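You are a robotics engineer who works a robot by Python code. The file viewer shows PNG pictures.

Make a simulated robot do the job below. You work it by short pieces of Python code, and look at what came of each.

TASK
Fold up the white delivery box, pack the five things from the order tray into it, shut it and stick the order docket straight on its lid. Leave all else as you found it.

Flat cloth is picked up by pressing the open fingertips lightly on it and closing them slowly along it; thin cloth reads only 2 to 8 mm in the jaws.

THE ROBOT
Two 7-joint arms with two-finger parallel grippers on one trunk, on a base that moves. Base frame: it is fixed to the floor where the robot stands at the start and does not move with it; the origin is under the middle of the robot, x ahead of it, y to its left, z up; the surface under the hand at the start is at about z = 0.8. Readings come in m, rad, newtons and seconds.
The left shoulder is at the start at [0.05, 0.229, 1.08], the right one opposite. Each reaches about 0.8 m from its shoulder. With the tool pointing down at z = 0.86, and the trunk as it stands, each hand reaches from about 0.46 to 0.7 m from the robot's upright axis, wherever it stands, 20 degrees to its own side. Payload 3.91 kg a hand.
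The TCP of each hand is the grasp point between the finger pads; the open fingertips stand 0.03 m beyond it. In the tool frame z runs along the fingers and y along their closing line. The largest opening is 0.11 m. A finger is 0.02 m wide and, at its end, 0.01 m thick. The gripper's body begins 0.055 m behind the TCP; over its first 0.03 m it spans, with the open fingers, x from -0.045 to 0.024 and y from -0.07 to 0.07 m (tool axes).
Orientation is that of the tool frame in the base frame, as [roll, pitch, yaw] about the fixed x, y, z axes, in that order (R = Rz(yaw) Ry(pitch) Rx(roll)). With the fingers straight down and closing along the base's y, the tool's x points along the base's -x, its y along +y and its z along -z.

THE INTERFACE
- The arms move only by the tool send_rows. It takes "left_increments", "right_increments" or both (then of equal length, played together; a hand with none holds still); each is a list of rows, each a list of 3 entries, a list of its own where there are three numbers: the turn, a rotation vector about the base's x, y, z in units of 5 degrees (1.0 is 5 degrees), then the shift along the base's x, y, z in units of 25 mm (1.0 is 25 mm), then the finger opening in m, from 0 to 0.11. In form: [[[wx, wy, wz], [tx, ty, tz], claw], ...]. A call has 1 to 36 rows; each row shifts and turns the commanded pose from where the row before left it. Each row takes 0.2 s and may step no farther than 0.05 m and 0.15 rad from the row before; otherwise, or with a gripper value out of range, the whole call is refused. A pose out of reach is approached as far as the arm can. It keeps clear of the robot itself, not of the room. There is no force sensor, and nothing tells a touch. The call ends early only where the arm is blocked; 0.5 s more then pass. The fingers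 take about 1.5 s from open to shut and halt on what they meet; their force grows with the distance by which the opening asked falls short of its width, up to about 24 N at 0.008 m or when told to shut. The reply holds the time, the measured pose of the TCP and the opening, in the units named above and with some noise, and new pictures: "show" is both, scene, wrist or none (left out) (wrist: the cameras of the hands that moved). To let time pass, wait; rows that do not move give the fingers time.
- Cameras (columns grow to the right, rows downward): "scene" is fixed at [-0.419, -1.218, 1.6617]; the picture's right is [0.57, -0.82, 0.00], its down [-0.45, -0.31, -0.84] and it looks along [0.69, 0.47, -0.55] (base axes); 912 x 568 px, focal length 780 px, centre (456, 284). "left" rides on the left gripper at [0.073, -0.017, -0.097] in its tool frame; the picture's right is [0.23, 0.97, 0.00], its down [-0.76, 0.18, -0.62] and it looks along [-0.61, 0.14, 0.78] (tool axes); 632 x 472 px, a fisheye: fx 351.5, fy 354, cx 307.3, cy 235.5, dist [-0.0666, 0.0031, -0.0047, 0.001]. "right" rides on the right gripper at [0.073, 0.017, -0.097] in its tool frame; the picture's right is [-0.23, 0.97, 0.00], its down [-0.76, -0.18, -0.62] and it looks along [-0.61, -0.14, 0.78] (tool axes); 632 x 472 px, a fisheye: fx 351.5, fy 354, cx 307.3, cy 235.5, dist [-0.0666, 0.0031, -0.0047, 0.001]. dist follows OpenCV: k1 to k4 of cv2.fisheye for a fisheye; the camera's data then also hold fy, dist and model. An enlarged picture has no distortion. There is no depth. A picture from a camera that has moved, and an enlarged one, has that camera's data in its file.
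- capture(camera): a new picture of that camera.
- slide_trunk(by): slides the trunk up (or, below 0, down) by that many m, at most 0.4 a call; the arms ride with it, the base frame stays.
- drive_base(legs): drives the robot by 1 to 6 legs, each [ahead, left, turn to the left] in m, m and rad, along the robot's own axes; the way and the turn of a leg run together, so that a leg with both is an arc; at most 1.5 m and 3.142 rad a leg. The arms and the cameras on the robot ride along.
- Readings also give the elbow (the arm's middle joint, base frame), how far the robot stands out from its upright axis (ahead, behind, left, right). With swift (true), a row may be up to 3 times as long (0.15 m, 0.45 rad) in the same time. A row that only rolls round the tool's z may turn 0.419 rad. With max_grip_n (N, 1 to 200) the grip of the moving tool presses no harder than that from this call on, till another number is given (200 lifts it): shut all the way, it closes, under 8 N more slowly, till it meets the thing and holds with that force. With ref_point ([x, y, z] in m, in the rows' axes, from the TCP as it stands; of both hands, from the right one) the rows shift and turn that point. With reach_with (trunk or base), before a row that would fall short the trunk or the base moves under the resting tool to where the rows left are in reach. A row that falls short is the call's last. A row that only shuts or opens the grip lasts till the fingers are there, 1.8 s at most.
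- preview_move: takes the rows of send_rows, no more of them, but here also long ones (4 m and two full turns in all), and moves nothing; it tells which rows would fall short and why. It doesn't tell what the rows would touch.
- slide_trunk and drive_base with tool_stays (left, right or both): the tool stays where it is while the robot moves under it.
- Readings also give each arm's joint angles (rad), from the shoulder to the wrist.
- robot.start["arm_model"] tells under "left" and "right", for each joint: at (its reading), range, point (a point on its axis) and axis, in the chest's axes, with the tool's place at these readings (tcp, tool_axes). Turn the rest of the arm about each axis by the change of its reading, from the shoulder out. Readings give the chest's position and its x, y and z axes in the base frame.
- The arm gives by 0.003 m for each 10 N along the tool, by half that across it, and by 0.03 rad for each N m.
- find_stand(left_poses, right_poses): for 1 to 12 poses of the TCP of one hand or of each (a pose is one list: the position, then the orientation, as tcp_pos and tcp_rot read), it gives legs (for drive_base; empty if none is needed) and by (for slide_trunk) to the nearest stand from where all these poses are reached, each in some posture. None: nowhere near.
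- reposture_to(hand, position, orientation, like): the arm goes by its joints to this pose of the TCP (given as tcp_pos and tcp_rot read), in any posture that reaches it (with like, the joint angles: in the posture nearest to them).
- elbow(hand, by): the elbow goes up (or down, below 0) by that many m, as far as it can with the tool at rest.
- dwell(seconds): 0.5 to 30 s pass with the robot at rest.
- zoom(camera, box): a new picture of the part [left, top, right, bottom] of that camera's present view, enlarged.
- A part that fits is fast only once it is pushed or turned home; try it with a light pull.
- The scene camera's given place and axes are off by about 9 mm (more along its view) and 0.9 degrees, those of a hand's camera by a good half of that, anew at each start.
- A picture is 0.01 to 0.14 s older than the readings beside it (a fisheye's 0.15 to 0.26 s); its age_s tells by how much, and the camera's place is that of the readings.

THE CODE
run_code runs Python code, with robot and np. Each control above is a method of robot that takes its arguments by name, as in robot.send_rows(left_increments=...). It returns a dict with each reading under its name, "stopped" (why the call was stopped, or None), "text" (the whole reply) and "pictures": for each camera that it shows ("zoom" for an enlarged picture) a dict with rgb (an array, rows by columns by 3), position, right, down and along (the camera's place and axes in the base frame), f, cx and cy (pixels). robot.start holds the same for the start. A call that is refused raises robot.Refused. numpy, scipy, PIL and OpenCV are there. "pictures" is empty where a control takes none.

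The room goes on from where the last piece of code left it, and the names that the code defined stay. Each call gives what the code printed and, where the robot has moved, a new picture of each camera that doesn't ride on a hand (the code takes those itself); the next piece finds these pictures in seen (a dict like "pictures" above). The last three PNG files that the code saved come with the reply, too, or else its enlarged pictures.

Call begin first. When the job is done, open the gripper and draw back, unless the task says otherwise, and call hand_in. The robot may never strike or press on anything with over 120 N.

Request:
begin()

```text
The code runs in /workdir/runs/start0.
time: 0.0
left_tcp_pos: [0.4102, -0.072, 1.1088]
left_tcp_rot: [3.14, -0.001, 3.14]
left_opening: 0.1098
left_joint angles: [2.105, -0.007, -1.552, 1.248, -1.065, 1.745, -1.836]
left_elbow: [0.3188, 0.2079, 1.2422]
right_tcp_pos: [0.3501, -0.4714, 1.1077]
right_tcp_rot: [3.141, 0.001, 3.141]
right_opening: 0.1098
right_joint angles: [0.04, 1.991, 0.279, 1.656, 2.033, -1.829, 0.199]
right_elbow: [0.0642, -0.5102, 1.2116]
trunk travel left (down, up): [-0.3, 0.203]
robot x, y, heading: [0.0018, -0.0023, -0.005]
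stands out: [0.455, 0.295, 0.295, 0.574]
chest position: [0.0003, 0.0009, 1.0805]
chest axes: [[1.0, 0.0, 0.0], [0.0, 1.0, 0.0], [0.0, 0.0, 1.0]]
at 0 s; pictures: scene
```

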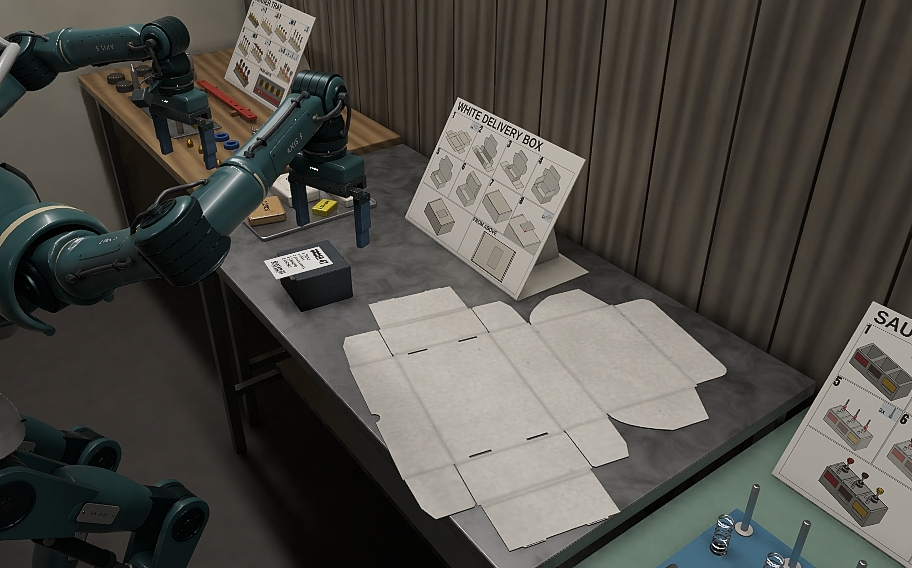

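```python
from PIL import Image
import json
print(robot.start.keys())
print(robot.start['arm_model'])
def save(p,name):
    Image.fromarray(p['rgb']).save(name)
r=robot.zoom(camera='scene',box=[395,85,595,305]); save(r['pictures']['zoom'],'card.png'); print(r['text'])
r=robot.zoom(camera='scene',box=[330,270,740,560]); save(r['pictures']['zoom'],'blank.png')
r=robot.zoom(camera='scene',box=[230,150,400,320]); save(r['pictures']['zoom'],'tray.png')
```

```text
dict_keys(['stopped', 'text', 'time', 'left_tcp_pos', 'left_tcp_rot', 'left_opening', 'left_joint angles', 'left_elbow', 'right_tcp_pos', 'right_tcp_rot', 'right_opening', 'right_joint angles', 'right_elbow', 'trunk travel left (down, up)', 'robot x, y, heading', 'stands out', 'chest position', 'chest axes', 'pictures', 'arm_model'])
{'left': {'at': [2.10434, -0.00681, -1.5509, 1.24878, -1.06395, 1.74568, -1.83521], 'range': [[-1.15192, 2.96706], [-0.40143, 2.56563], [-2.56563, 2.56563], [0.03491, 2.51327], [-2.86234, 2.86234], [-2.00713, 2.00713], [-3.00197, 3.00197]], 'point': [[0.05, 0.1646, 0.0], [0.05, 0.229, 0.0], [0.1301, 0.2284, 0.0473], [0.3166, 0.2069, 0.1579], [0.3577, 0.1219, 0.1842], [0.4102, -0.072, 0.2197], [0.4102, -0.072, 0.1647]], 'axis': [[0.0, -1.0, 0.0], [-0.5086, 0.0, 0.861], [-0.861, 0.0067, -0.5086], [0.5084, -0.0199, -0.8609], [-0.2574, 0.9505, -0.174], [0.9652, 0.2614, 0.0], [0.0, 0.0, 1.0]], 'slides': [False, False, False, False, False, False, False], 'tcp': [0.4102, -0.072, 0.0297], 'tool_axes': [[-1.0, 0.0, 0.0], [0.0, 1.0, 0.0], [0.0, 0.0, -1.0]]}, 'right': {'at': [0.04102, 1.9909, 0.27908, 1.65667, 2.03261, -1.82841, 0.19809], 'range': [[-1.15192, 2.96706], [-0.40143, 2.56563], [-2.56563, 2.56563], [0.03491, 2.51327], [-2.86234, 2.86234], [-2.00713, 2.00713], [-3.00197, 3.00197]], 'point':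 [[0.05, -0.1646, 0.0], [0.05, -0.229, 0.0], [0.0484, -0.3139, 0.0379], [0.0638, -0.5098, 0.1321], [0.1561, -0.5095, 0.1652], [0.3496, -0.4707, 0.2172], [0.3495, -0.4707, 0.1622]], 'axis': [[0.0, -1.0, 0.0], [-0.9992, 0.0, -0.041], [-0.0167, -0.9131, 0.4075], [-0.3113, 0.392, 0.8657], [0.9481, 0.1903, 0.2547], [0.1968, -0.9805, 0.0], [0.0, 0.0, -1.0]], 'slides': [False, False, False, False, False, False, False], 'tcp': [0.3495, -0.4707, 0.0272], 'tool_axes': [[-1.0, 0.0001, 0.0], [0.0001, 1.0, 0.0], [0.0, 0.0, -1.0]]}}
2.58 times; it has an f, cx and cy of its own
at 0 s; pictures: card.png, blank.png, tray.png
```

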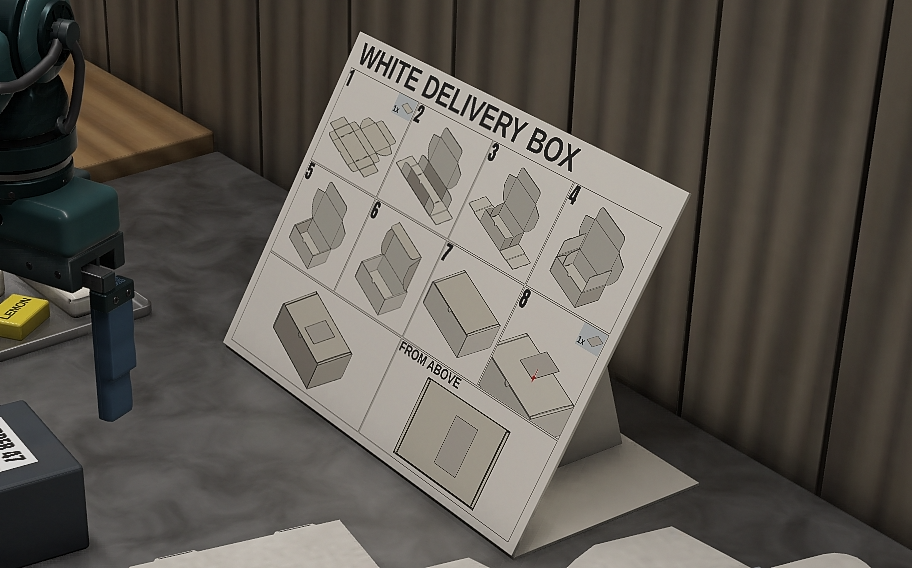

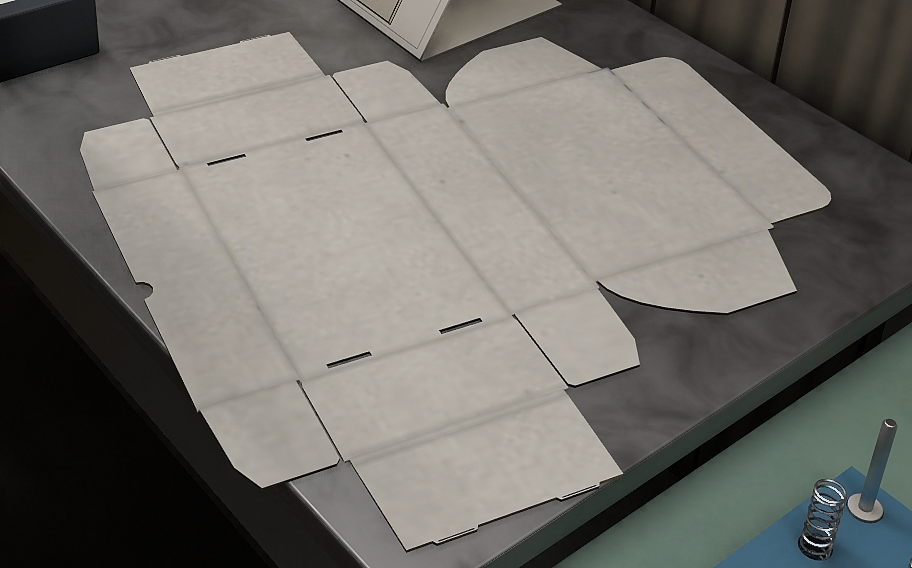

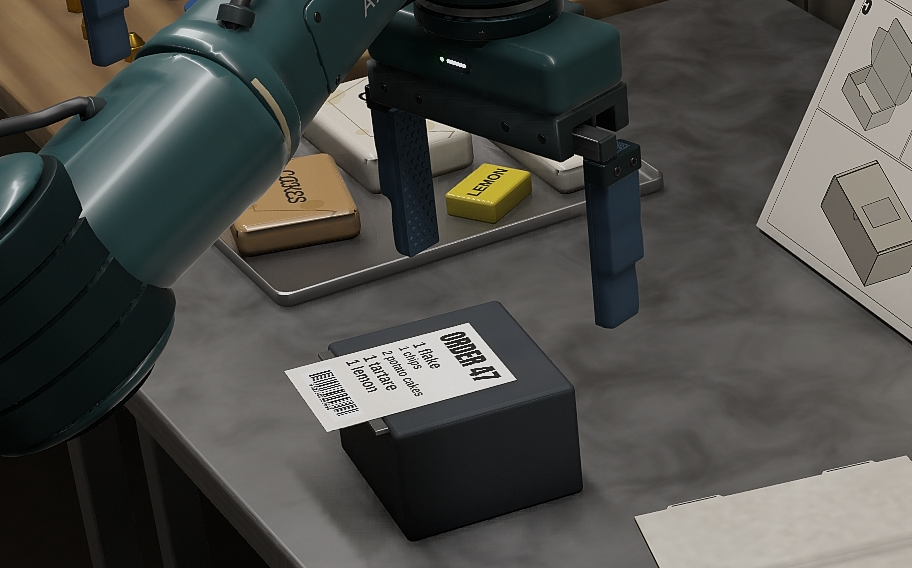

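```python
r=robot.zoom(camera='scene',box=[425,105,525,195]); save(r['pictures']['zoom'],'c1.png')
r=robot.zoom(camera='scene',box=[485,150,580,240]); save(r['pictures']['zoom'],'c2.png')
r=robot.zoom(camera='scene',box=[410,160,550,290]); save(r['pictures']['zoom'],'c3.png')
print(r['pictures']['zoom'].keys())
```

```text
dict_keys(['position', 'right', 'down', 'along', 'f', 'cx', 'cy', 'age_s', 'rgb'])
at 0 s; pictures: c1.png, c2.png, c3.png
```

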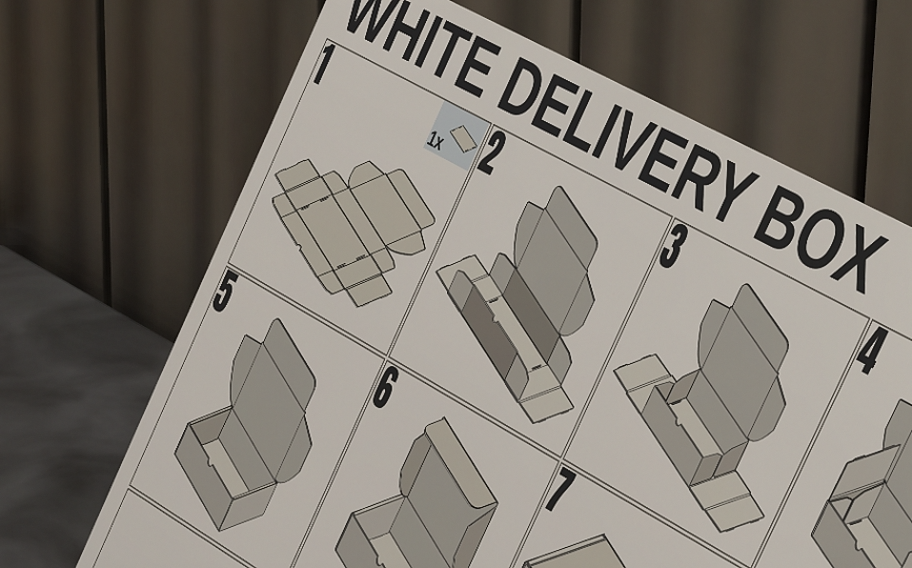

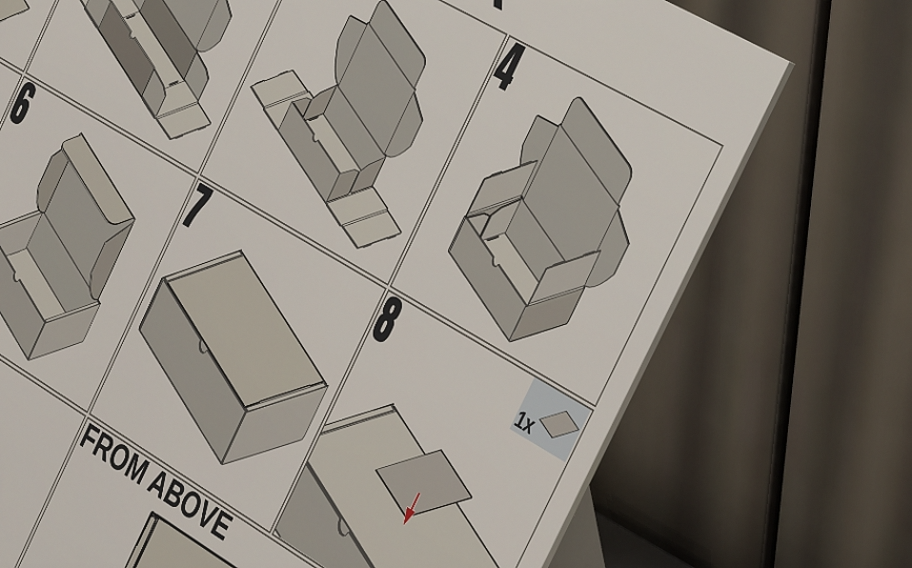

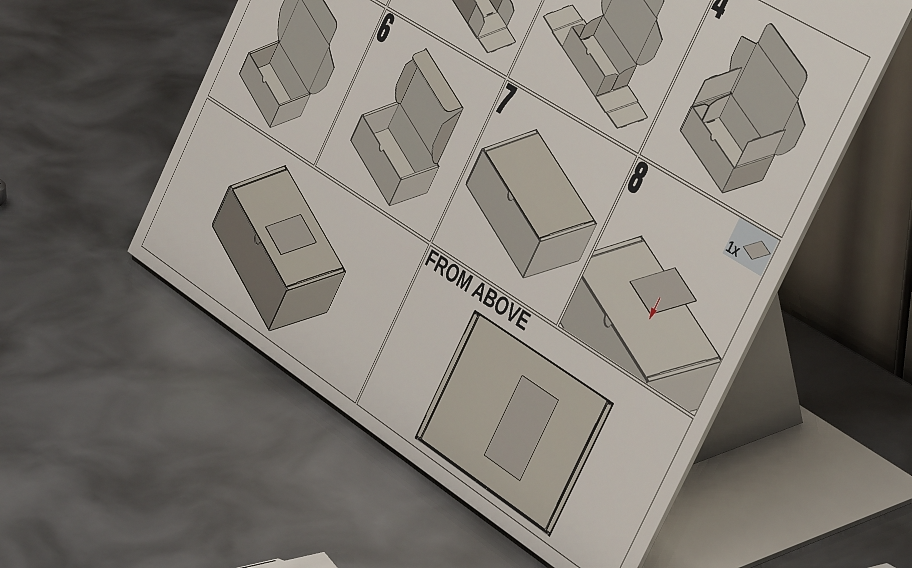

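```python
rl=robot.capture(camera='left'); save(rl['pictures']['left'],'l.png')
rr=robot.capture(camera='right'); save(rr['pictures']['right'],'r.png')
for k,v in rl['pictures']['left'].items():
    if k!='rgb': print(k,v)
for k,v in robot.start['pictures']['scene'].items():
    if k!='rgb': print(k,v)
print(rl['text'])
```

```text
position [ 0.3386 -0.0901  1.2072]
right [-2.271e-01  9.738e-01 -4.000e-04]
down [0.7611 0.1777 0.6238]
along [ 0.6076  0.1414 -0.7816]
f 351.5
cx 307.3
cy 235.5
fy 354.0
dist [-0.0666  0.0031 -0.0047  0.001 ]
model fisheye
age_s 0.203
position [-0.419  -1.218   1.6617]
right [ 0.5665 -0.824   0.    ]
down [-0.4496 -0.3091 -0.838 ]
along [ 0.6906  0.4747 -0.5457]
f 780.3
cx 456.0
cy 284.0
age_s 0.054
taken
at 0 s; pictures: l.png, r.png
```

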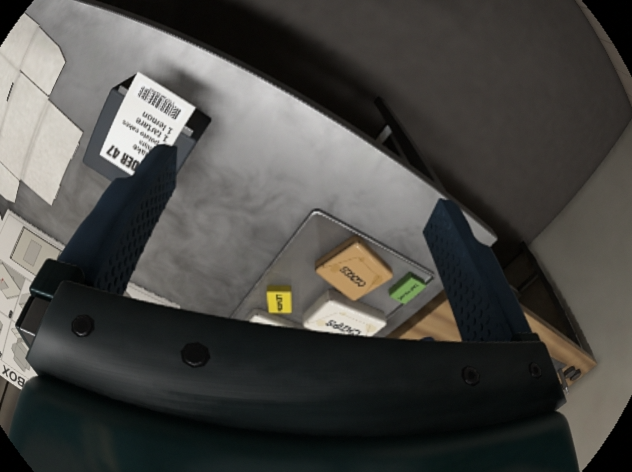

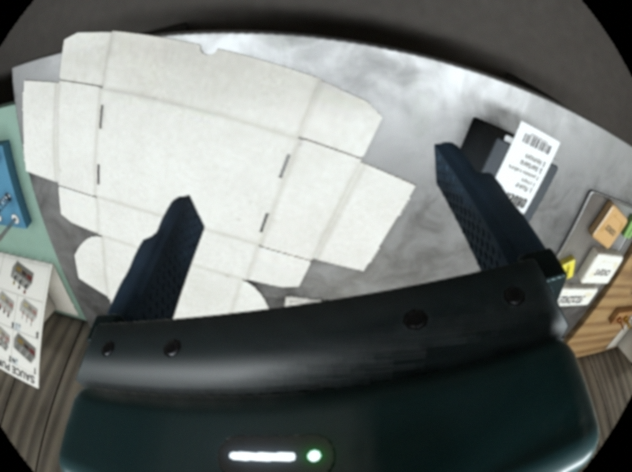

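```python
import cv2
from scipy.spatial.transform import Rotation as Rot
from scipy.optimize import least_squares
np.set_printoptions(precision=4,suppress=True,linewidth=160)
def cR(p): return np.array([p['right'],p['down'],p['along']],float).T
def ray(p,u,v):
    if p.get('model')=='fisheye':
        K=np.array([[p['f'],0,p['cx']],[0,p['fy'],p['cy']],[0,0,1.]])
        x=(u-p['cx'])/p['f']; y=(v-p['cy'])/p['fy']; td=np.hypot(x,y); k=p['dist']; t=td
        for _ in range(20):
            f=t*(1+k[0]*t**2+k[1]*t**4+k[2]*t**6+k[3]*t**8)-td
            df=1+3*k[0]*t**2+5*k[1]*t**4+7*k[2]*t**6+9*k[3]*t**8
            t-=f/df
        s=np.sin(t)/max(td,1e-9)
        d=np.array([x*s,y*s,np.cos(t)])
    else:
        d=np.array([(u-p['cx'])/p['f'],(v-p['cy'])/p['f'],1.]); d/=np.linalg.norm(d)
    return np.array(p['position'],float),cR(p)@d
def proj(p,P):
    P=np.atleast_2d(np.array(P,float)); q=(P-np.array(p['position']))@cR(p)
    if p.get('model')=='fisheye':
        r=np.hypot(q[:,0],q[:,1]); t=np.arctan2(r,q[:,2]); k=p['dist']
        td=t*(1+k[0]*t**2+k[1]*t**4+k[2]*t**6+k[3]*t**8); s=td/np.maximum(r,1e-9)
        return np.c_[p['cx']+p['f']*q[:,0]*s,p['cy']+p['fy']*q[:,1]*s]
    return np.c_[p['cx']+p['f']*q[:,0]/q[:,2],p['cy']+p['f']*q[:,1]/q[:,2]]
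def onz(p,u,v,z):
    o,d=ray(p,u,v); return o+d*(z-o[2])/d[2]
def tri(*obs):
    A=np.zeros((3,3)); b=np.zeros(3); rs=[]
    for p,u,v in obs:
        o,d=ray(p,u,v); M=np.eye(3)-np.outer(d,d); A+=M; b+=M@o; rs.append((o,M))
    X=np.linalg.solve(A,b)
    return X,[round(float(np.linalg.norm(M@(X-o))),4) for o,M in rs]
S0=robot.start['pictures']['scene']; R0=rr['pictures']['right']; L0=rl['pictures']['left']
for a,b in [((417,351),(285,166)),((467,339),(265,222)),((481,453),(101,117)),((537,437),(99,174)),((370,305),(415,186)),((449,287),(365,270)),((510,550),(24,82))]:
    print(tri((S0,*a),(R0,*b)))
def topview(p,z,x0,x1,y0,y1,res=0.001):
    xs=np.arange(x1,x0,-res); ys=np.arange(y1,y0,-res)
    X,Y=np.meshgrid(xs,ys,indexing='ij')
    uv=proj(p,np.c_[X.ravel(),Y.ravel(),np.full(X.size,z)]).astype(np.float32)
    im=cv2.remap(p['rgb'],uv[:,0].reshape(X.shape),uv[:,1].reshape(X.shape),cv2.INTER_CUBIC)
    return im
def grid(im,x0,x1,y0,y1,res,step=0.05):
    im=im.copy()
    for x in np.arange(np.ceil(x0/step)*step,x1,step):
        r=int(round((x1-x)/res)); cv2.line(im,(0,r),(12,r),(255,255,0),1); cv2.putText(im,'%.2f'%x,(14,r+4),0,0.4,(255,255,0),1)
        for y in np.arange(np.ceil(y0/step)*step,y1,step):
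            c=int(round((y1-y)/res)); cv2.drawMarker(im,(c,r),(255,0,0),0,5,1)
    for y in np.arange(np.ceil(y0/step)*step,y1,step):
        c=int(round((y1-y)/res)); cv2.line(im,(c,0),(c,12),(255,255,0),1); cv2.putText(im,'%.2f'%y,(c-18,24),0,0.4,(255,255,0),1)
    return im
def tv(p,z,x0,x1,y0,y1,res,name,step=0.05):
    Image.fromarray(grid(topview(p,z,x0,x1,y0,y1,res),x0,x1,y0,y1,res,step)).save(name)
tv(S0,0.8,0.2,1.0,-0.9,0.3,0.001,'tvs.png')
tv(R0,0.8,0.2,1.0,-0.9,0.3,0.001,'tvr.png')
```

```text
(array([ 0.4705, -0.5275,  0.7894]), [0.0071, 0.0071])
(array([ 0.5521, -0.5807,  0.7892]), [0.0065, 0.0065])
(array([ 0.3217, -0.7609,  0.7877]), [0.0052, 0.0052])
(array([ 0.4037, -0.8133,  0.7858]), [0.0055, 0.0055])
(array([ 0.5441, -0.3554,  0.7812]), [0.0071, 0.0071])
(array([ 0.6811, -0.4501,  0.7884]), [0.008, 0.008])
(array([ 0.1946, -0.891 ,  0.7856]), [0.0058, 0.0058])
at 0 s; pictures: tvs.png, tvr.png
```

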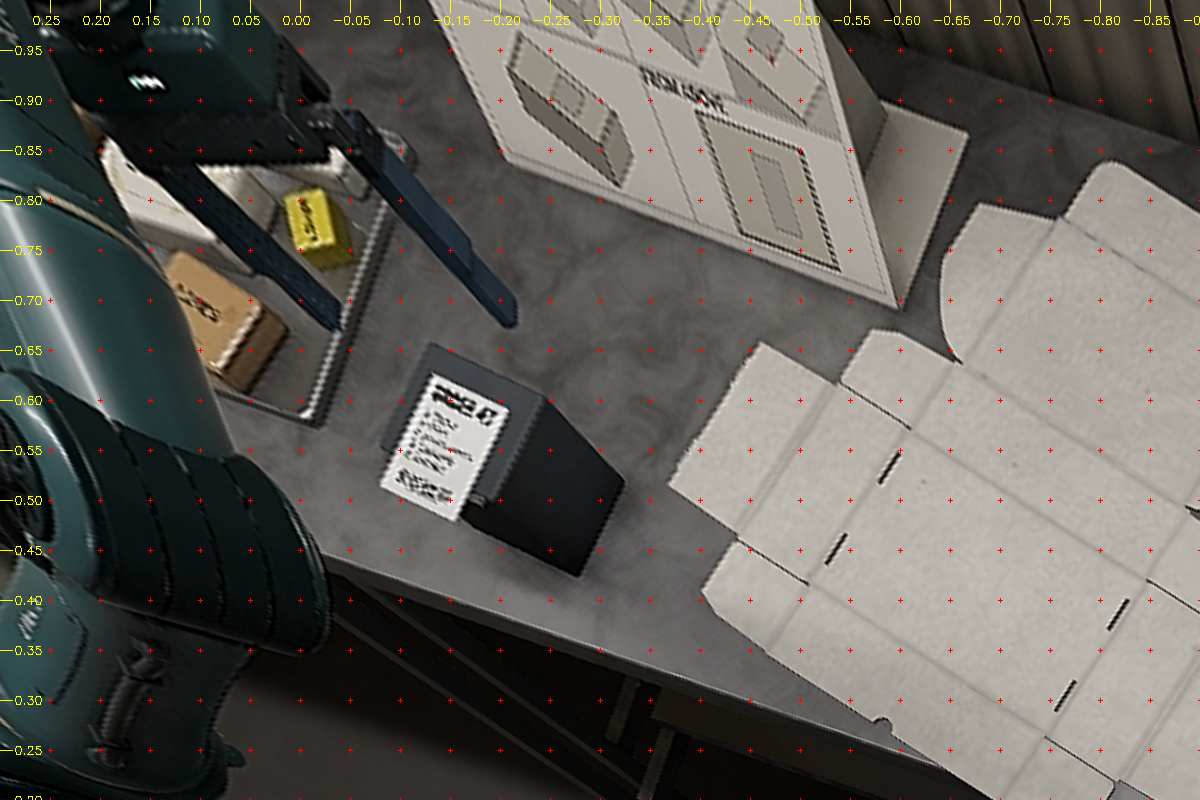

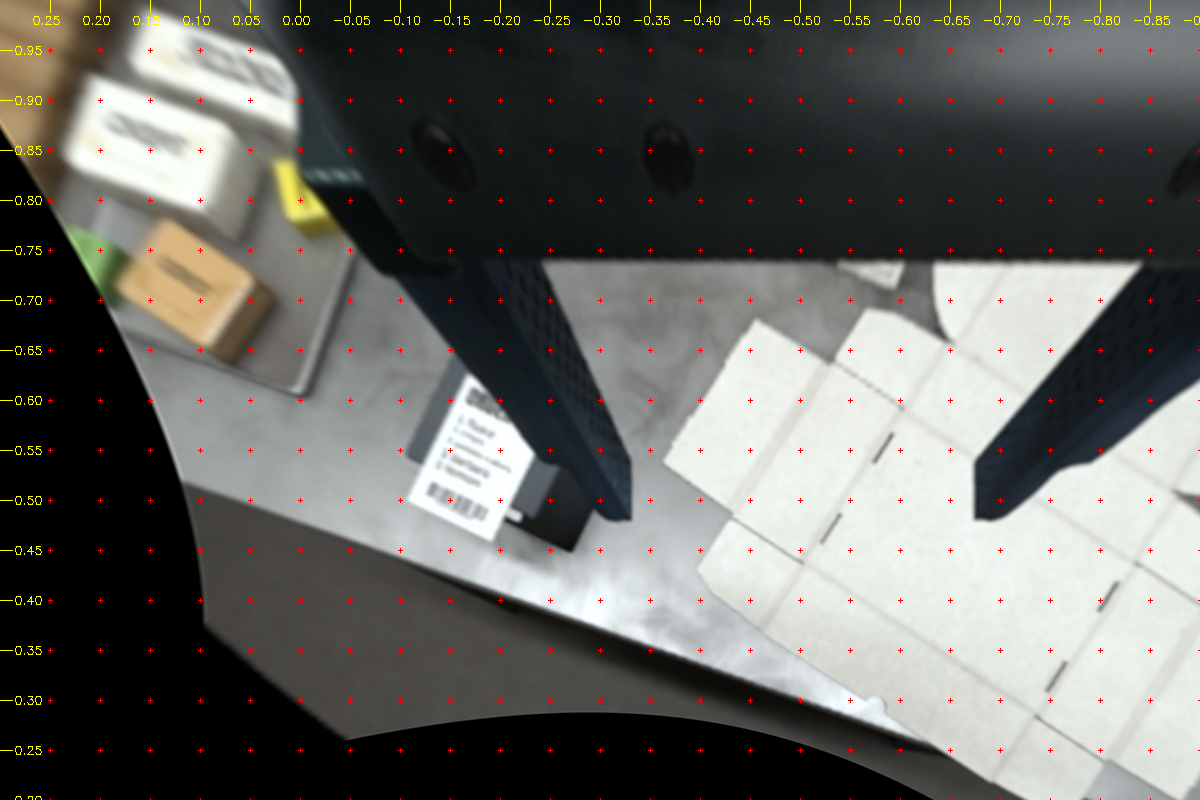

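```python
z=robot.zoom(camera='scene',box=[330,270,740,560])['pictures']['zoom']; Z0=z
tv(z,0.8,0.05,0.95,-1.15,-0.25,0.001,'tvs.png')
a=robot.zoom(camera='scene',box=[440,410,650,560])['pictures']['zoom']; save(a,'z1.png')
a=robot.zoom(camera='scene',box=[560,330,740,470])['pictures']['zoom']; save(a,'z2.png')
```

```text
at 0 s; pictures: tvs.png, z1.png, z2.png
```

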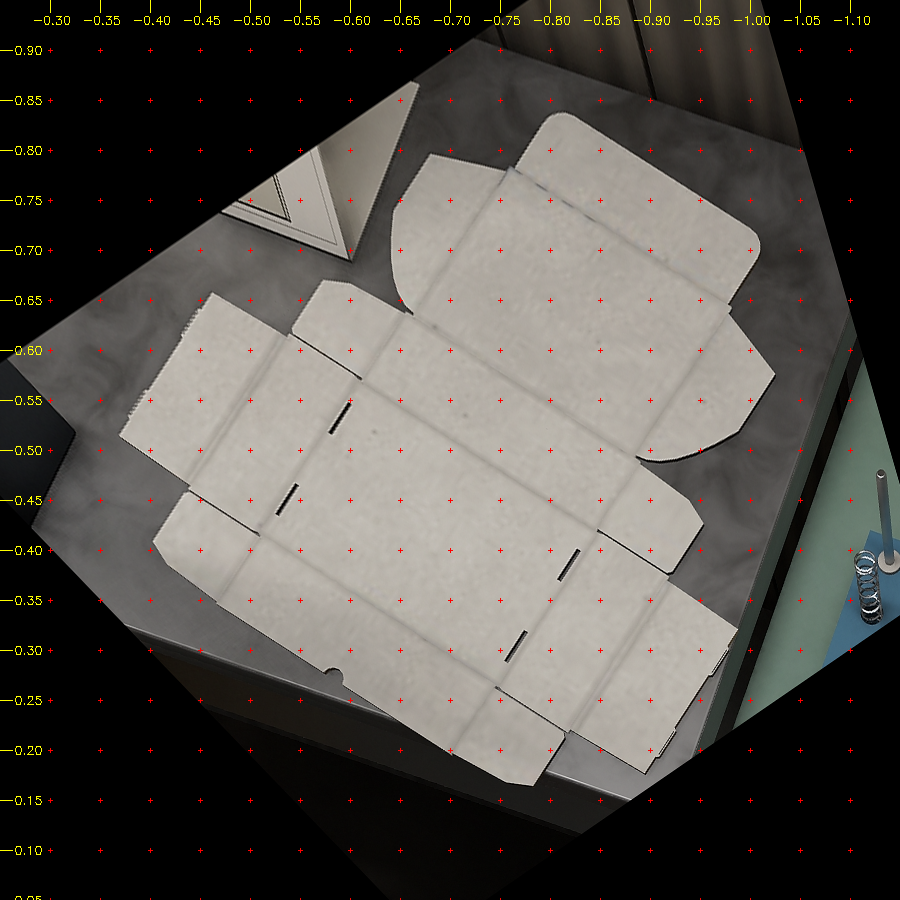

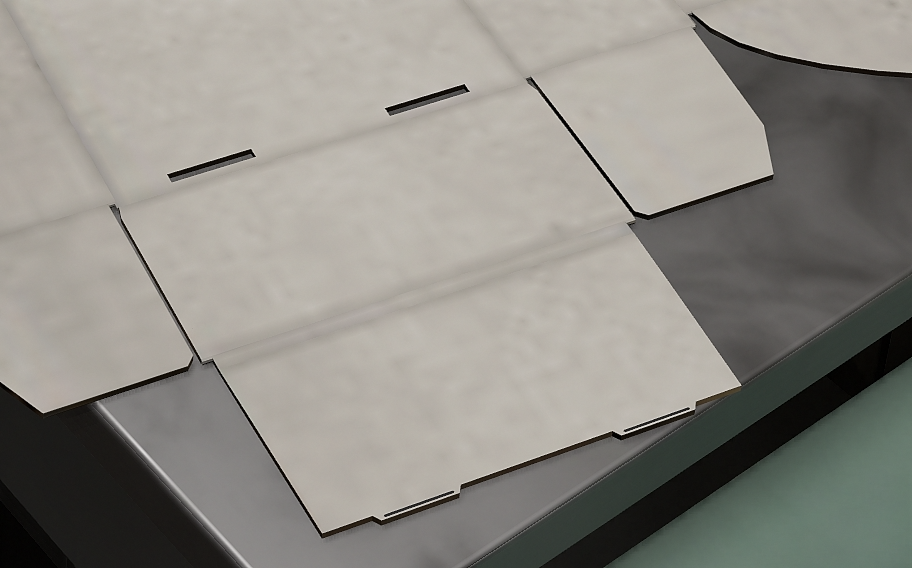

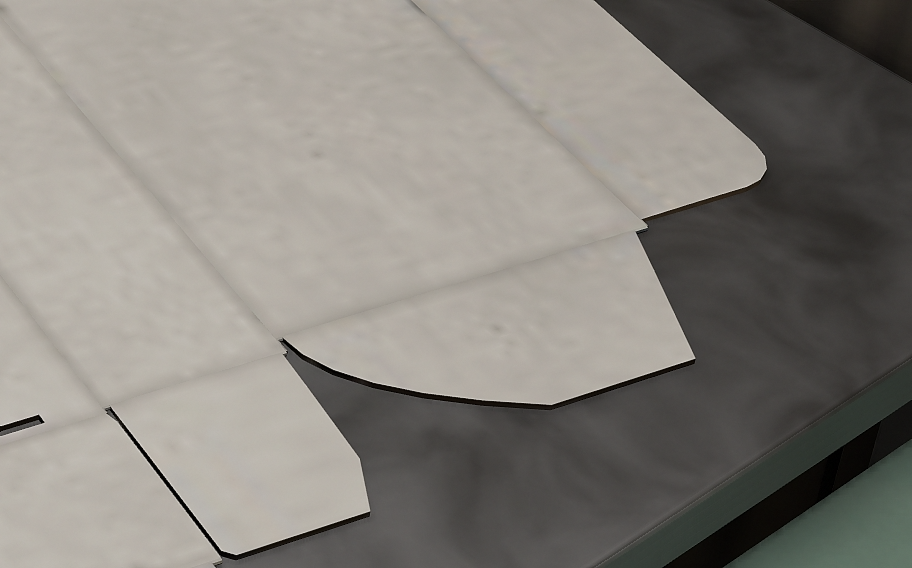

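```python
AM=robot.start['arm_model']
def fk(h,q,full=False):
    m=AM[h]; R=np.eye(3); t=np.zeros(3); pts=[]; axs=[]
    for i in range(7):
        p=R@np.array(m['point'][i])+t; a=R@np.array(m['axis'][i]); a/=np.linalg.norm(a)
        pts.append(p); axs.append(a)
        Ri=Rot.from_rotvec(a*(q[i]-m['at'][i])).as_matrix()
        R=Ri@R; t=Ri@(t-p)+p
    P=R@np.array(m['tcp'])+t; Rt=R@np.array(m['tool_axes']).T
    return (P,Rt,np.array(pts),np.array(axs)) if full else (P,Rt)
rs=[robot.dwell(seconds=0.5) for _ in range(6)]
for k in ['left_tcp_pos','left_tcp_rot','right_tcp_pos','right_opening','robot x, y, heading','chest position']:
    print(k,np.mean([r[k] for r in rs],0),np.std([r[k] for r in rs],0))
print(rs[-1]['text'])
print(fk('left',rs[-1]['left_joint angles']))
print([m for m in dir(robot) if not m.startswith('_')])
```

```text
left_tcp_pos [ 0.4102 -0.072   1.1088] [0. 0. 0.]
left_tcp_rot [ 3.14  -0.001  3.14 ] [0. 0. 0.]
right_tcp_pos [ 0.3501 -0.4714  1.1077] [0. 0. 0.]
right_opening 0.1098 0.0
robot x, y, heading [ 0.0018 -0.0023 -0.005 ] [0. 0. 0.]
chest position [0.0003 0.0009 1.0805] [0. 0. 0.]
time: 3.1
left_tcp_pos: [0.4102, -0.072, 1.1088]
left_tcp_rot: [3.14, -0.001, 3.14]
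left_opening: 0.1098
left_joint angles: [2.105, -0.007, -1.552, 1.25, -1.065, 1.745, -1.836]
left_elbow: [0.3188, 0.2079, 1.2422]
right_tcp_pos: [0.3501, -0.4714, 1.1077]
right_tcp_rot: [3.141, 0.001, 3.141]
right_opening: 0.1098
right_joint angles: [0.042, 1.991, 0.279, 1.656, 2.033, -1.829, 0.199]
right_elbow: [0.0642, -0.5102, 1.2116]
trunk travel left (down, up): [-0.3, 0.203]
robot x, y, heading: [0.0018, -0.0023, -0.005]
stands out: [0.455, 0.295, 0.295, 0.574]
chest position: [0.0003, 0.0009, 1.0805]
chest axes: [[1.0, 0.0, 0.0], [0.0, 1.0, 0.0], [0.0, 0.0, 1.0]]
(array([ 0.4102, -0.072 ,  0.0295]), array([[-1.    ,  0.0013,  0.0019],
       [ 0.0013,  1.    ,  0.0013],
       [-0.0019,  0.0013, -1.    ]]))
['Refused', 'start']
at 3 s; pictures: scene
```

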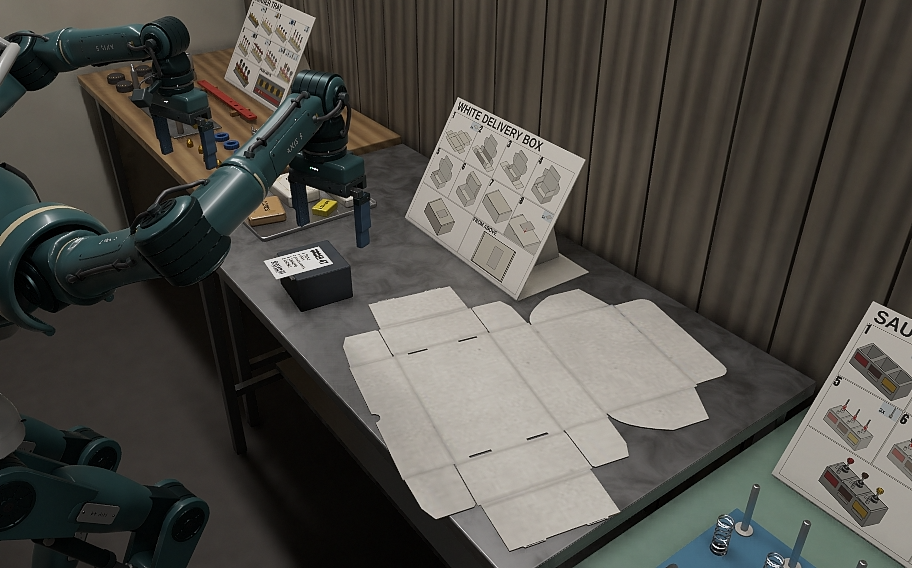

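```python
TH=np.radians(-19.2)
def Rz(a): return Rot.from_euler('z',a).as_matrix()
RT=Rz(TH)
def T2B(p): return RT@np.array(p,float)
def B2T(p): return RT.T@np.array(p,float)
LAST=[rs[-1]]
CMD={}; OPEN={'left':0.11,'right':0.11}
def meas(h,r=None):
    r=r or LAST[0]
    return np.array(r[h+'_tcp_pos'],float),Rot.from_euler('xyz',r[h+'_tcp_rot']).as_matrix()
def sync(hs=('left','right')):
    for h in hs: CMD[h]=meas(h)
sync()
def ori(z,y):
    z=np.array(z,float); z/=np.linalg.norm(z); y=np.array(y,float); y=y-z*(y@z); y/=np.linalg.norm(y)
    return np.c_[np.cross(y,z),y,z]
def interp(a,b,n):
    rv=Rot.from_matrix(b[1]@a[1].T).as_rotvec()
    return [(a[0]+(b[0]-a[0])*k/n,Rot.from_rotvec(rv*k/n).as_matrix()@a[1]) for k in range(1,n+1)]
def nsteps(a,b,v,w):
    return max(1,int(np.ceil(max(np.linalg.norm(b[0]-a[0])/v,Rot.from_matrix(b[1]@a[1].T).magnitude()/w)-1e-9)))
def mkrows(start,poses,op):
    rows=[]; a=start
    for i,b in enumerate(poses):
        rv=Rot.from_matrix(b[1]@a[1].T).as_rotvec()
        o=op[i] if hasattr(op,'__len__') else op
        rows.append([(rv/np.radians(5)).tolist(),((b[0]-a[0])/0.025).tolist(),float(o)]); a=b
    return rows
def status():
    r=LAST[0]
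    for h in ('left','right'):
        P,R=meas(h); e=B2T(P-CMD[h][0]); er=B2T(Rot.from_matrix(R@CMD[h][1].T).as_rotvec())
        print(h[0],'T',B2T(P),'err mm',(e*1000).round(1),'rot',np.degrees(er).round(1),'open',r[h+'_opening'],'q',np.array(r[h+'_joint angles']).round(2))
class Stop(Exception): pass
def play(l=None,r=None,lo=None,ro=None,quiet=False,**kw):
    P={'left':l,'right':r}; O={'left':lo,'right':ro}
    n=max(len(p) for p in P.values() if p is not None)
    for h in P:
        if P[h] is None and O[h] is not None: P[h]=[CMD[h]]*n
        if P[h] is not None:
            P[h]=list(P[h])+[P[h][-1]]*(n-len(P[h]))
            if O[h] is None: O[h]=OPEN[h]
            if not hasattr(O[h],'__len__'): O[h]=[O[h]]*n
    for s in range(0,n,36):
        args={}
        for h in P:
            if P[h] is not None: args[h+'_increments']=mkrows(CMD[h],P[h][s:s+36],O[h][s:s+36])
        res=robot.send_rows(**args,**kw); LAST[0]=res
        for h in P:
            if P[h] is not None: CMD[h]=P[h][s:s+36][-1]; OPEN[h]=O[h][s:s+36][-1]
        if res['stopped']:
            print('STOPPED',res['stopped']); print(res['text'][:600]); sync([h for h in P if P[h] is not None]); status(); raise Stop()
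    if not quiet: status()
    return res
def go(l=None,r=None,lo=None,ro=None,v=0.03,w=0.1,**kw):
    n=max([1]+[nsteps(CMD[h],p,v,w) for h,p in (('left',l),('right',r)) if p is not None])
    return play(interp(CMD['left'],l,n) if l is not None else None,interp(CMD['right'],r,n) if r is not None else None,lo,ro,**kw)
def grip(lo=None,ro=None,n=2,**kw):
    return play([CMD['left']]*n if lo is not None else None,[CMD['right']]*n if ro is not None else None,lo,ro,**kw)
def PT(p,z=(0,0,-1),y=(0,1,0)): return T2B(p),RT@ori(z,y)
def cap(c,name=None):
    p=robot.capture(camera=c)['pictures'][c]
    if name: save(p,name)
    return p
def zm(c,box,name=None):
    p=robot.zoom(camera=c,box=[int(b) for b in box])['pictures']['zoom']
    if name: save(p,name)
    return p
r=robot.drive_base(legs=[[0,0,TH],[0.0,-0.48,0]]); LAST[0]=r; print(r['text']); sync(); status()
```

```text
time: 8.7
left_tcp_pos: [0.2116, -0.6543, 1.1098]
left_tcp_rot: [-3.141, 0.001, 2.812]
left_opening: 0.1098
left_joint angles: [2.105, -0.007, -1.552, 1.248, -1.065, 1.745, -1.836]
left_elbow: [0.2122, -0.3602, 1.2374]
right_tcp_pos: [0.0247, -1.0111, 1.1065]
right_tcp_rot: [-3.141, -0.001, 2.811]
right_opening: 0.1098
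right_joint angles: [0.042, 1.991, 0.279, 1.656, 2.033, -1.829, 0.197]
right_elbow: [-0.257, -0.9549, 1.211]
trunk travel left (down, up): [-0.3, 0.203]
robot x, y, heading: [-0.1549, -0.4473, -0.332]
stands out: [0.455, 0.295, 0.295, 0.574]
chest position: [-0.1547, -0.4528, 1.0801]
chest axes: [[0.9463, -0.3234, -0.0001], [0.3234, 0.9463, 0.0001], [0.0, -0.0001, 1.0]]
l T [ 0.415  -0.5483  1.1098] err mm [0. 0. 0.] rot [0. 0. 0.] open 0.1098 q [ 2.1  -0.01 -1.55  1.25 -1.06  1.74 -1.84]
r T [ 0.3558 -0.9467  1.1065] err mm [0. 0. 0.] rot [0. 0. 0.] open 0.1098 q [ 0.04  1.99  0.28  1.66  2.03 -1.83  0.2 ]
at 9 s; pictures: scene
```

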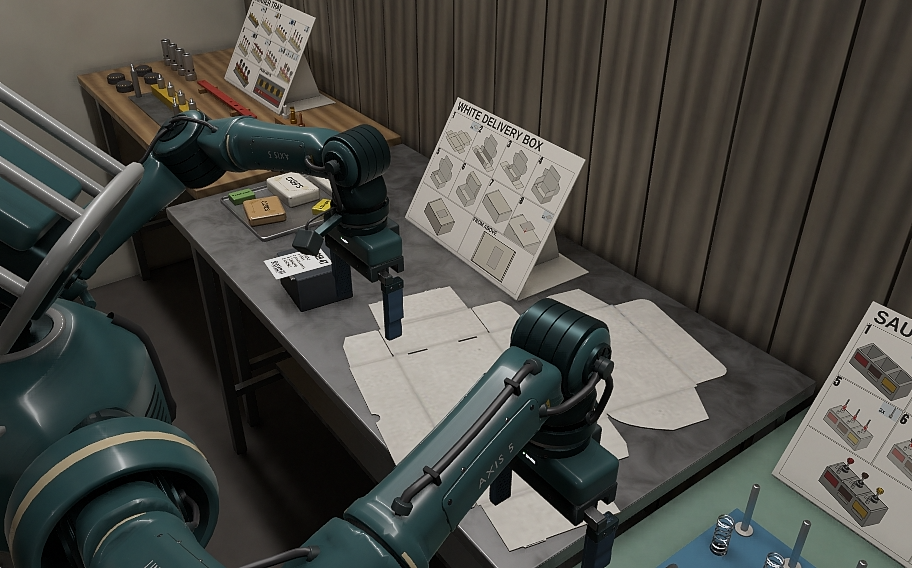

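```python
zm('scene',[280,180,440,350],'g.png')
CAL=[]
def shot(hs):
    LAST[0]=robot.dwell(seconds=0.5)
    for h in hs:
        p=cap(h); CAL.append((h,p,meas(h)))
def yawed(p,yaw,tilt=0,roll=0):
    R=Rz(np.radians(yaw))@Rot.from_euler('y',-np.radians(tilt)).as_matrix()@Rot.from_euler('x',np.radians(roll)).as_matrix()@ori((0,0,-1),(0,1,0))
    return T2B(p),RT@R
shot(['left','right'])
go(l=yawed((0.50,-0.33,1.05),0),r=yawed((0.48,-0.68,1.05),0)); shot(['left','right'])
save(CAL[-2][1],'l.png'); save(CAL[-1][1],'r.png')
```

```text
l T [ 0.4979 -0.3301  1.0498] err mm [-2.1 -0.1 -0.2] rot [-0.1  0.1  0.3] open 0.1098 q [ 1.98  0.54 -1.66  1.46 -1.24  1.73 -2.21]
r T [ 0.4789 -0.6806  1.0487] err mm [-1.1 -0.6 -1.3] rot [-0.1  0.2  0.3] open 0.1098 q [-0.78  2.52  0.95  1.6   2.19 -1.48  0.75]
at 12 s; pictures: scene, g.png, l.png, r.png
```

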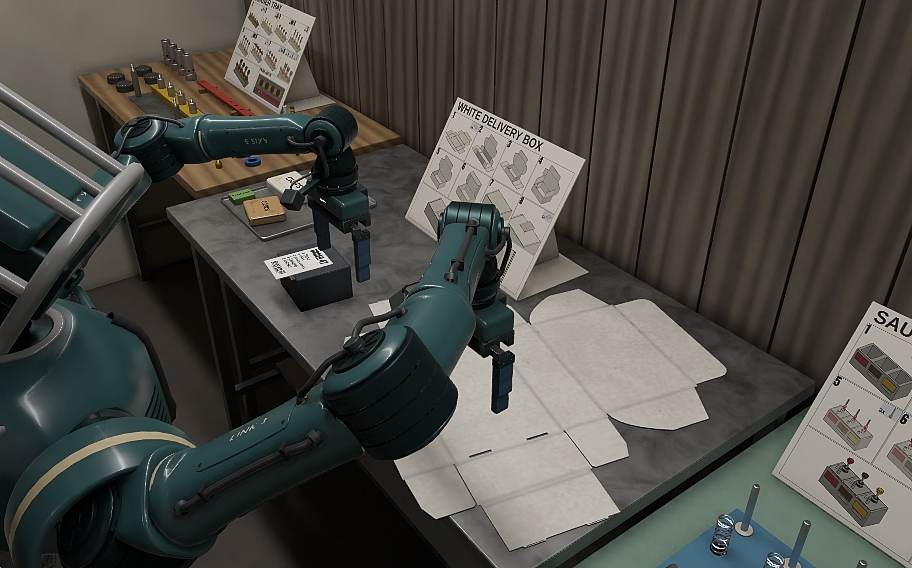

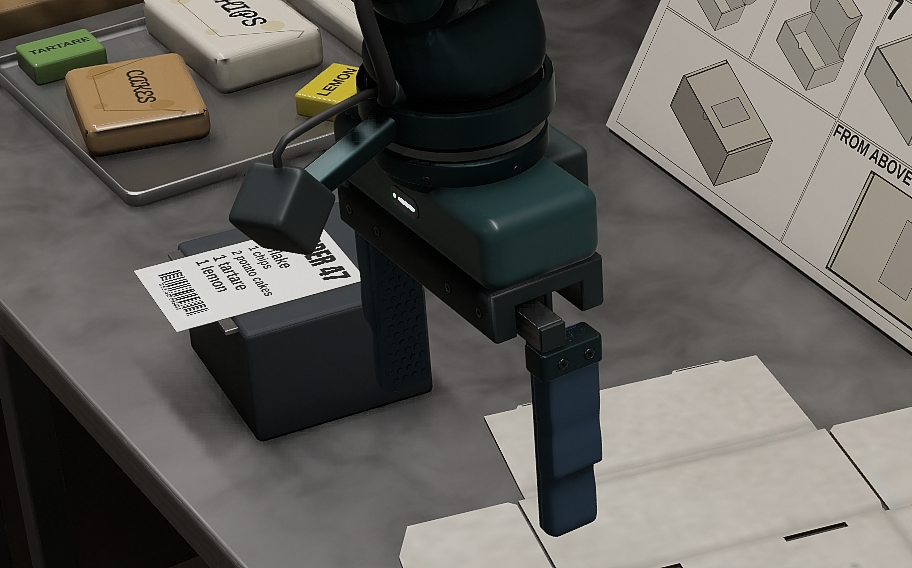

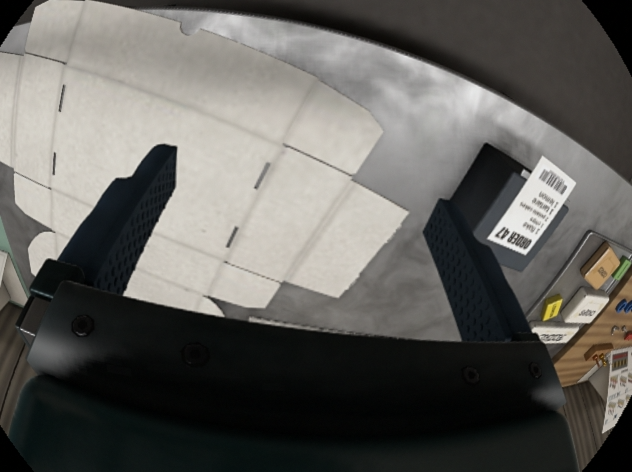

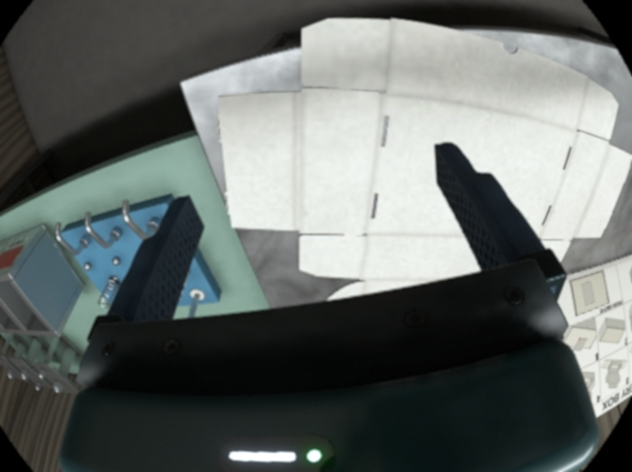

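```python
go(l=yawed((0.56,-0.33,0.98),-35,15),r=yawed((0.55,-0.68,0.98),35,15),lo=0,ro=0); shot(['left','right'])
go(l=yawed((0.55,-0.30,1.00),-75,5),r=yawed((0.55,-0.70,1.00),75,5)); shot(['left','right'])
go(l=yawed((0.60,-0.33,0.97),0,25),r=yawed((0.60,-0.66,0.97),0,25)); shot(['left','right'])
ims=[c[1]['rgb'] for c in CAL[-6:]]
Image.fromarray(np.vstack([np.hstack(ims[i:i+2]) for i in (0,2,4)])).save('m.png')
```

```text
l T [ 0.5593 -0.3287  0.9806] err mm [-0.7  1.3  0.6] rot [0.1 0.1 0.1] open 0.0 q [ 1.78  0.61 -1.63  1.48 -1.47  1.4  -2.88]
r T [ 0.5494 -0.6805  0.9813] err mm [-0.6 -0.5  1.3] rot [-0.1 -0.2  0.2] open 0.0001 q [-1.    2.45  1.    1.56  1.98 -1.14  0.11]
l T [ 0.5571 -0.3249  0.984 ] err mm [  7.1 -24.9 -16. ] rot [-6.8 -5.1 33.3] open 0.0 q [ 1.65  0.6  -1.41  1.46 -1.57  1.55 -3.01]
r T [ 0.5491 -0.6856  0.9853] err mm [ -0.9  14.4 -14.7] rot [  6.4  -4.3 -29.7] open 0.0001 q [-1.03  2.46  1.04  1.5   2.01 -1.23 -0.11]
l T [ 0.6039 -0.3516  0.9551] err mm [  3.9 -21.6 -14.9] rot [-7.7 -6.6 27.5] open 0.0 q [ 1.61  0.46 -1.5   1.49 -2.05  1.48 -1.6 ]
r T [ 0.5922 -0.6504  0.9597] err mm [ -7.8   9.6 -10.3] rot [  6.4  -5.4 -20.9] open 0.0001 q [-1.16  2.56  1.13  1.6   1.42 -1.14  1.47]
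at 19 s; pictures: scene, m.png
```

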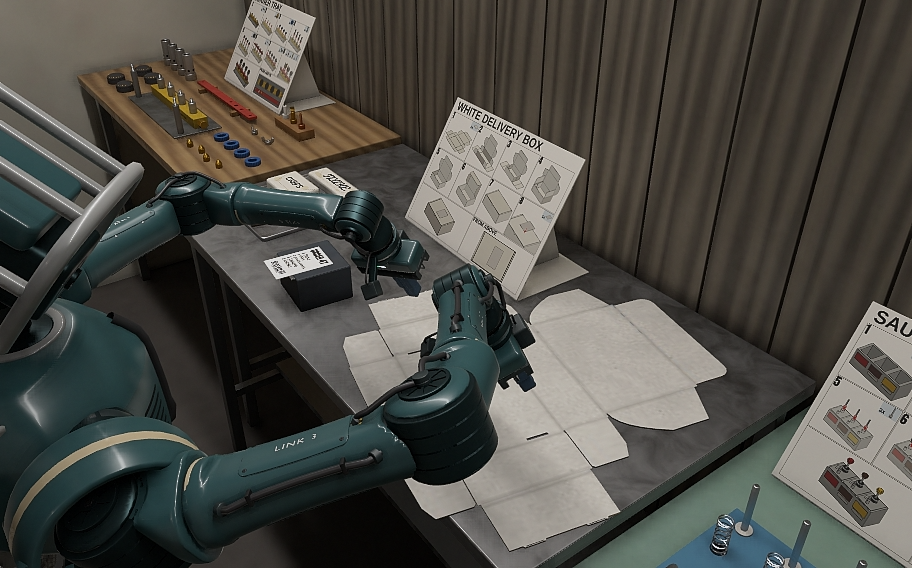

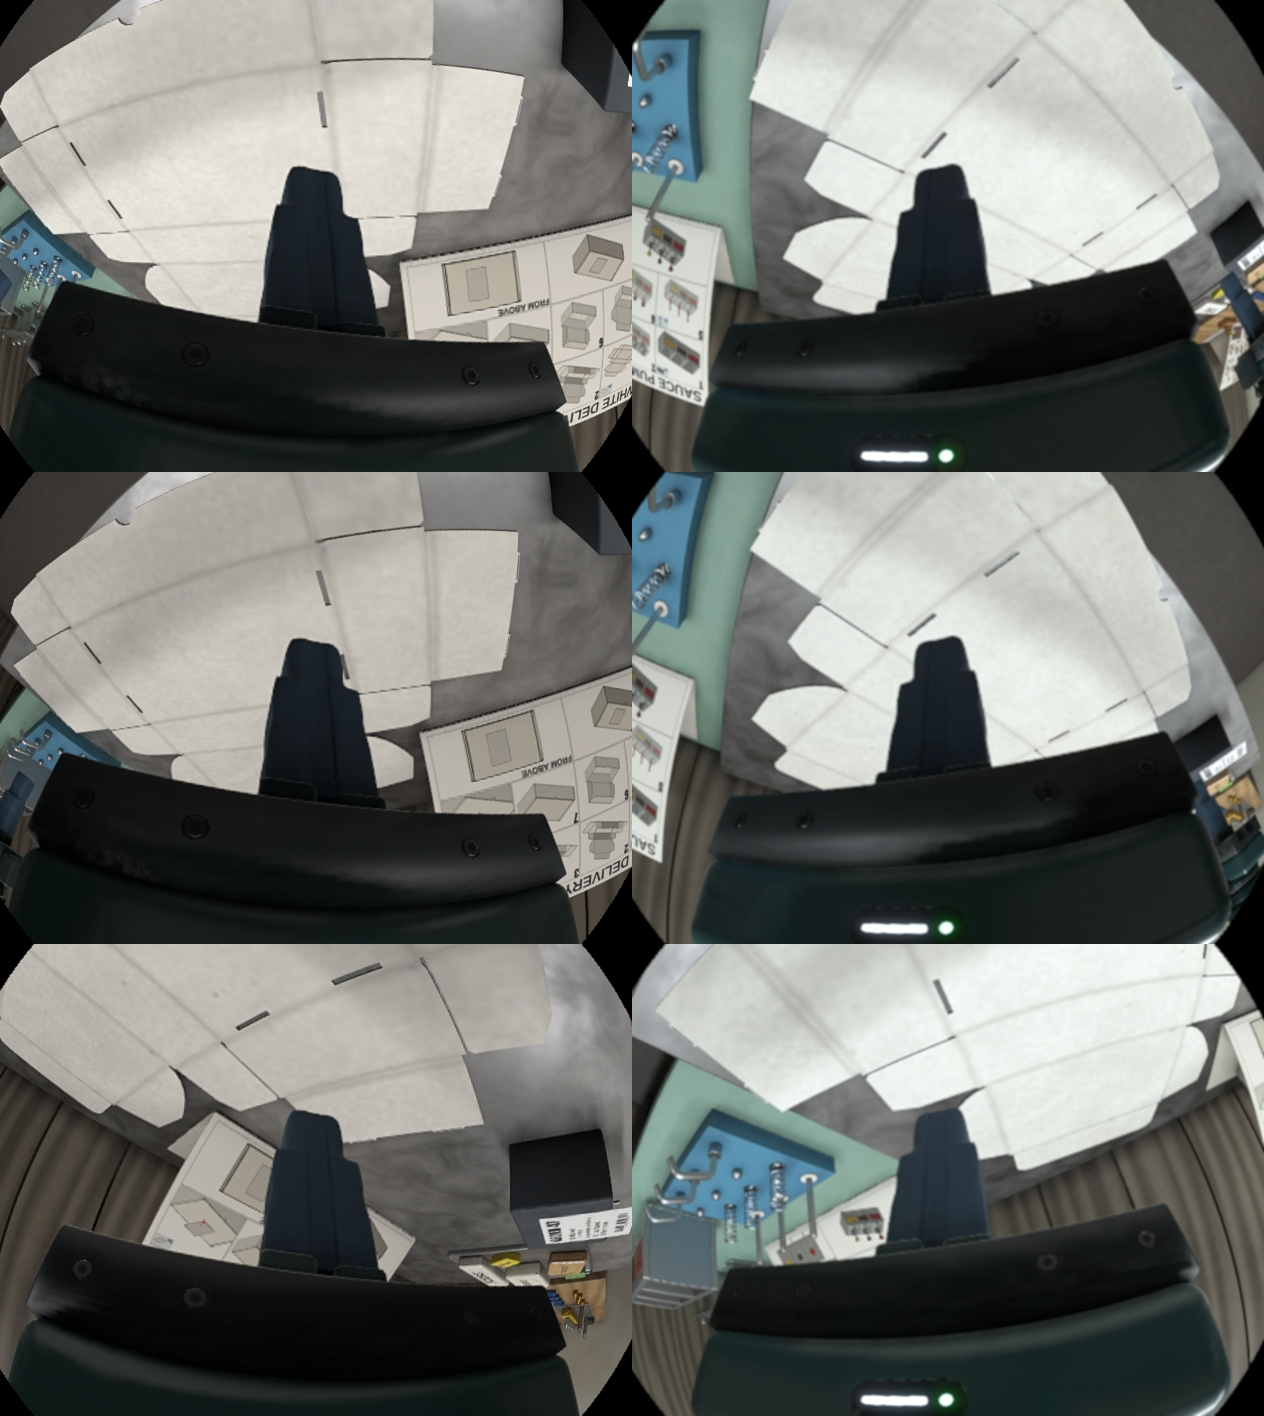

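```python
sync(); status()
def prev(l=None,r=None):
    a={}
    if l is not None: a['left_increments']=mkrows(CMD['left'],l,OPEN['left'])
    if r is not None: a['right_increments']=mkrows(CMD['right'],r,OPEN['right'])
    return robot.preview_move(**a)
x=prev(l=interp(CMD['left'],yawed((0.55,-0.30,1.00),-75,5),20)); print(x)
x=prev(l=interp(CMD['left'],yawed((0.55,-0.30,1.00),0,5),10)); print(x)
```

```text
l T [ 0.604  -0.3514  0.9554] err mm [0. 0. 0.] rot [0. 0. 0.] open 0.0 q [ 1.61  0.46 -1.5   1.49 -2.05  1.48 -1.6 ]
r T [ 0.5921 -0.6503  0.9595] err mm [0. 0. 0.] rot [0. 0. 0.] open 0.0001 q [-1.16  2.56  1.12  1.6   1.42 -1.14  1.47]
{'stopped': None, 'text': 'left hand would fall short: row 14, 15, 16, 17, 18, 19, 20 (row 14: joint 7 at its end (1 is at the shoulder); short by 0.004 m and 0.07 rad; another posture of the arm reaches the last pose; with reach_with the robot looks for a place from which the rows are in reach)', 'left hand would fall short': 'row 14, 15, 16, 17, 18, 19, 20 (row 14: joint 7 at its end (1 is at the shoulder); short by 0.004 m and 0.07 rad; another posture of the arm reaches the last pose; with reach_with the robot looks for a place from which the rows are in reach)', 'pictures': {}}
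{'stopped': None, 'text': 'every row is in reach', 'every row is in reach': '', 'pictures': {}}
at 19 s; pictures: scene
```

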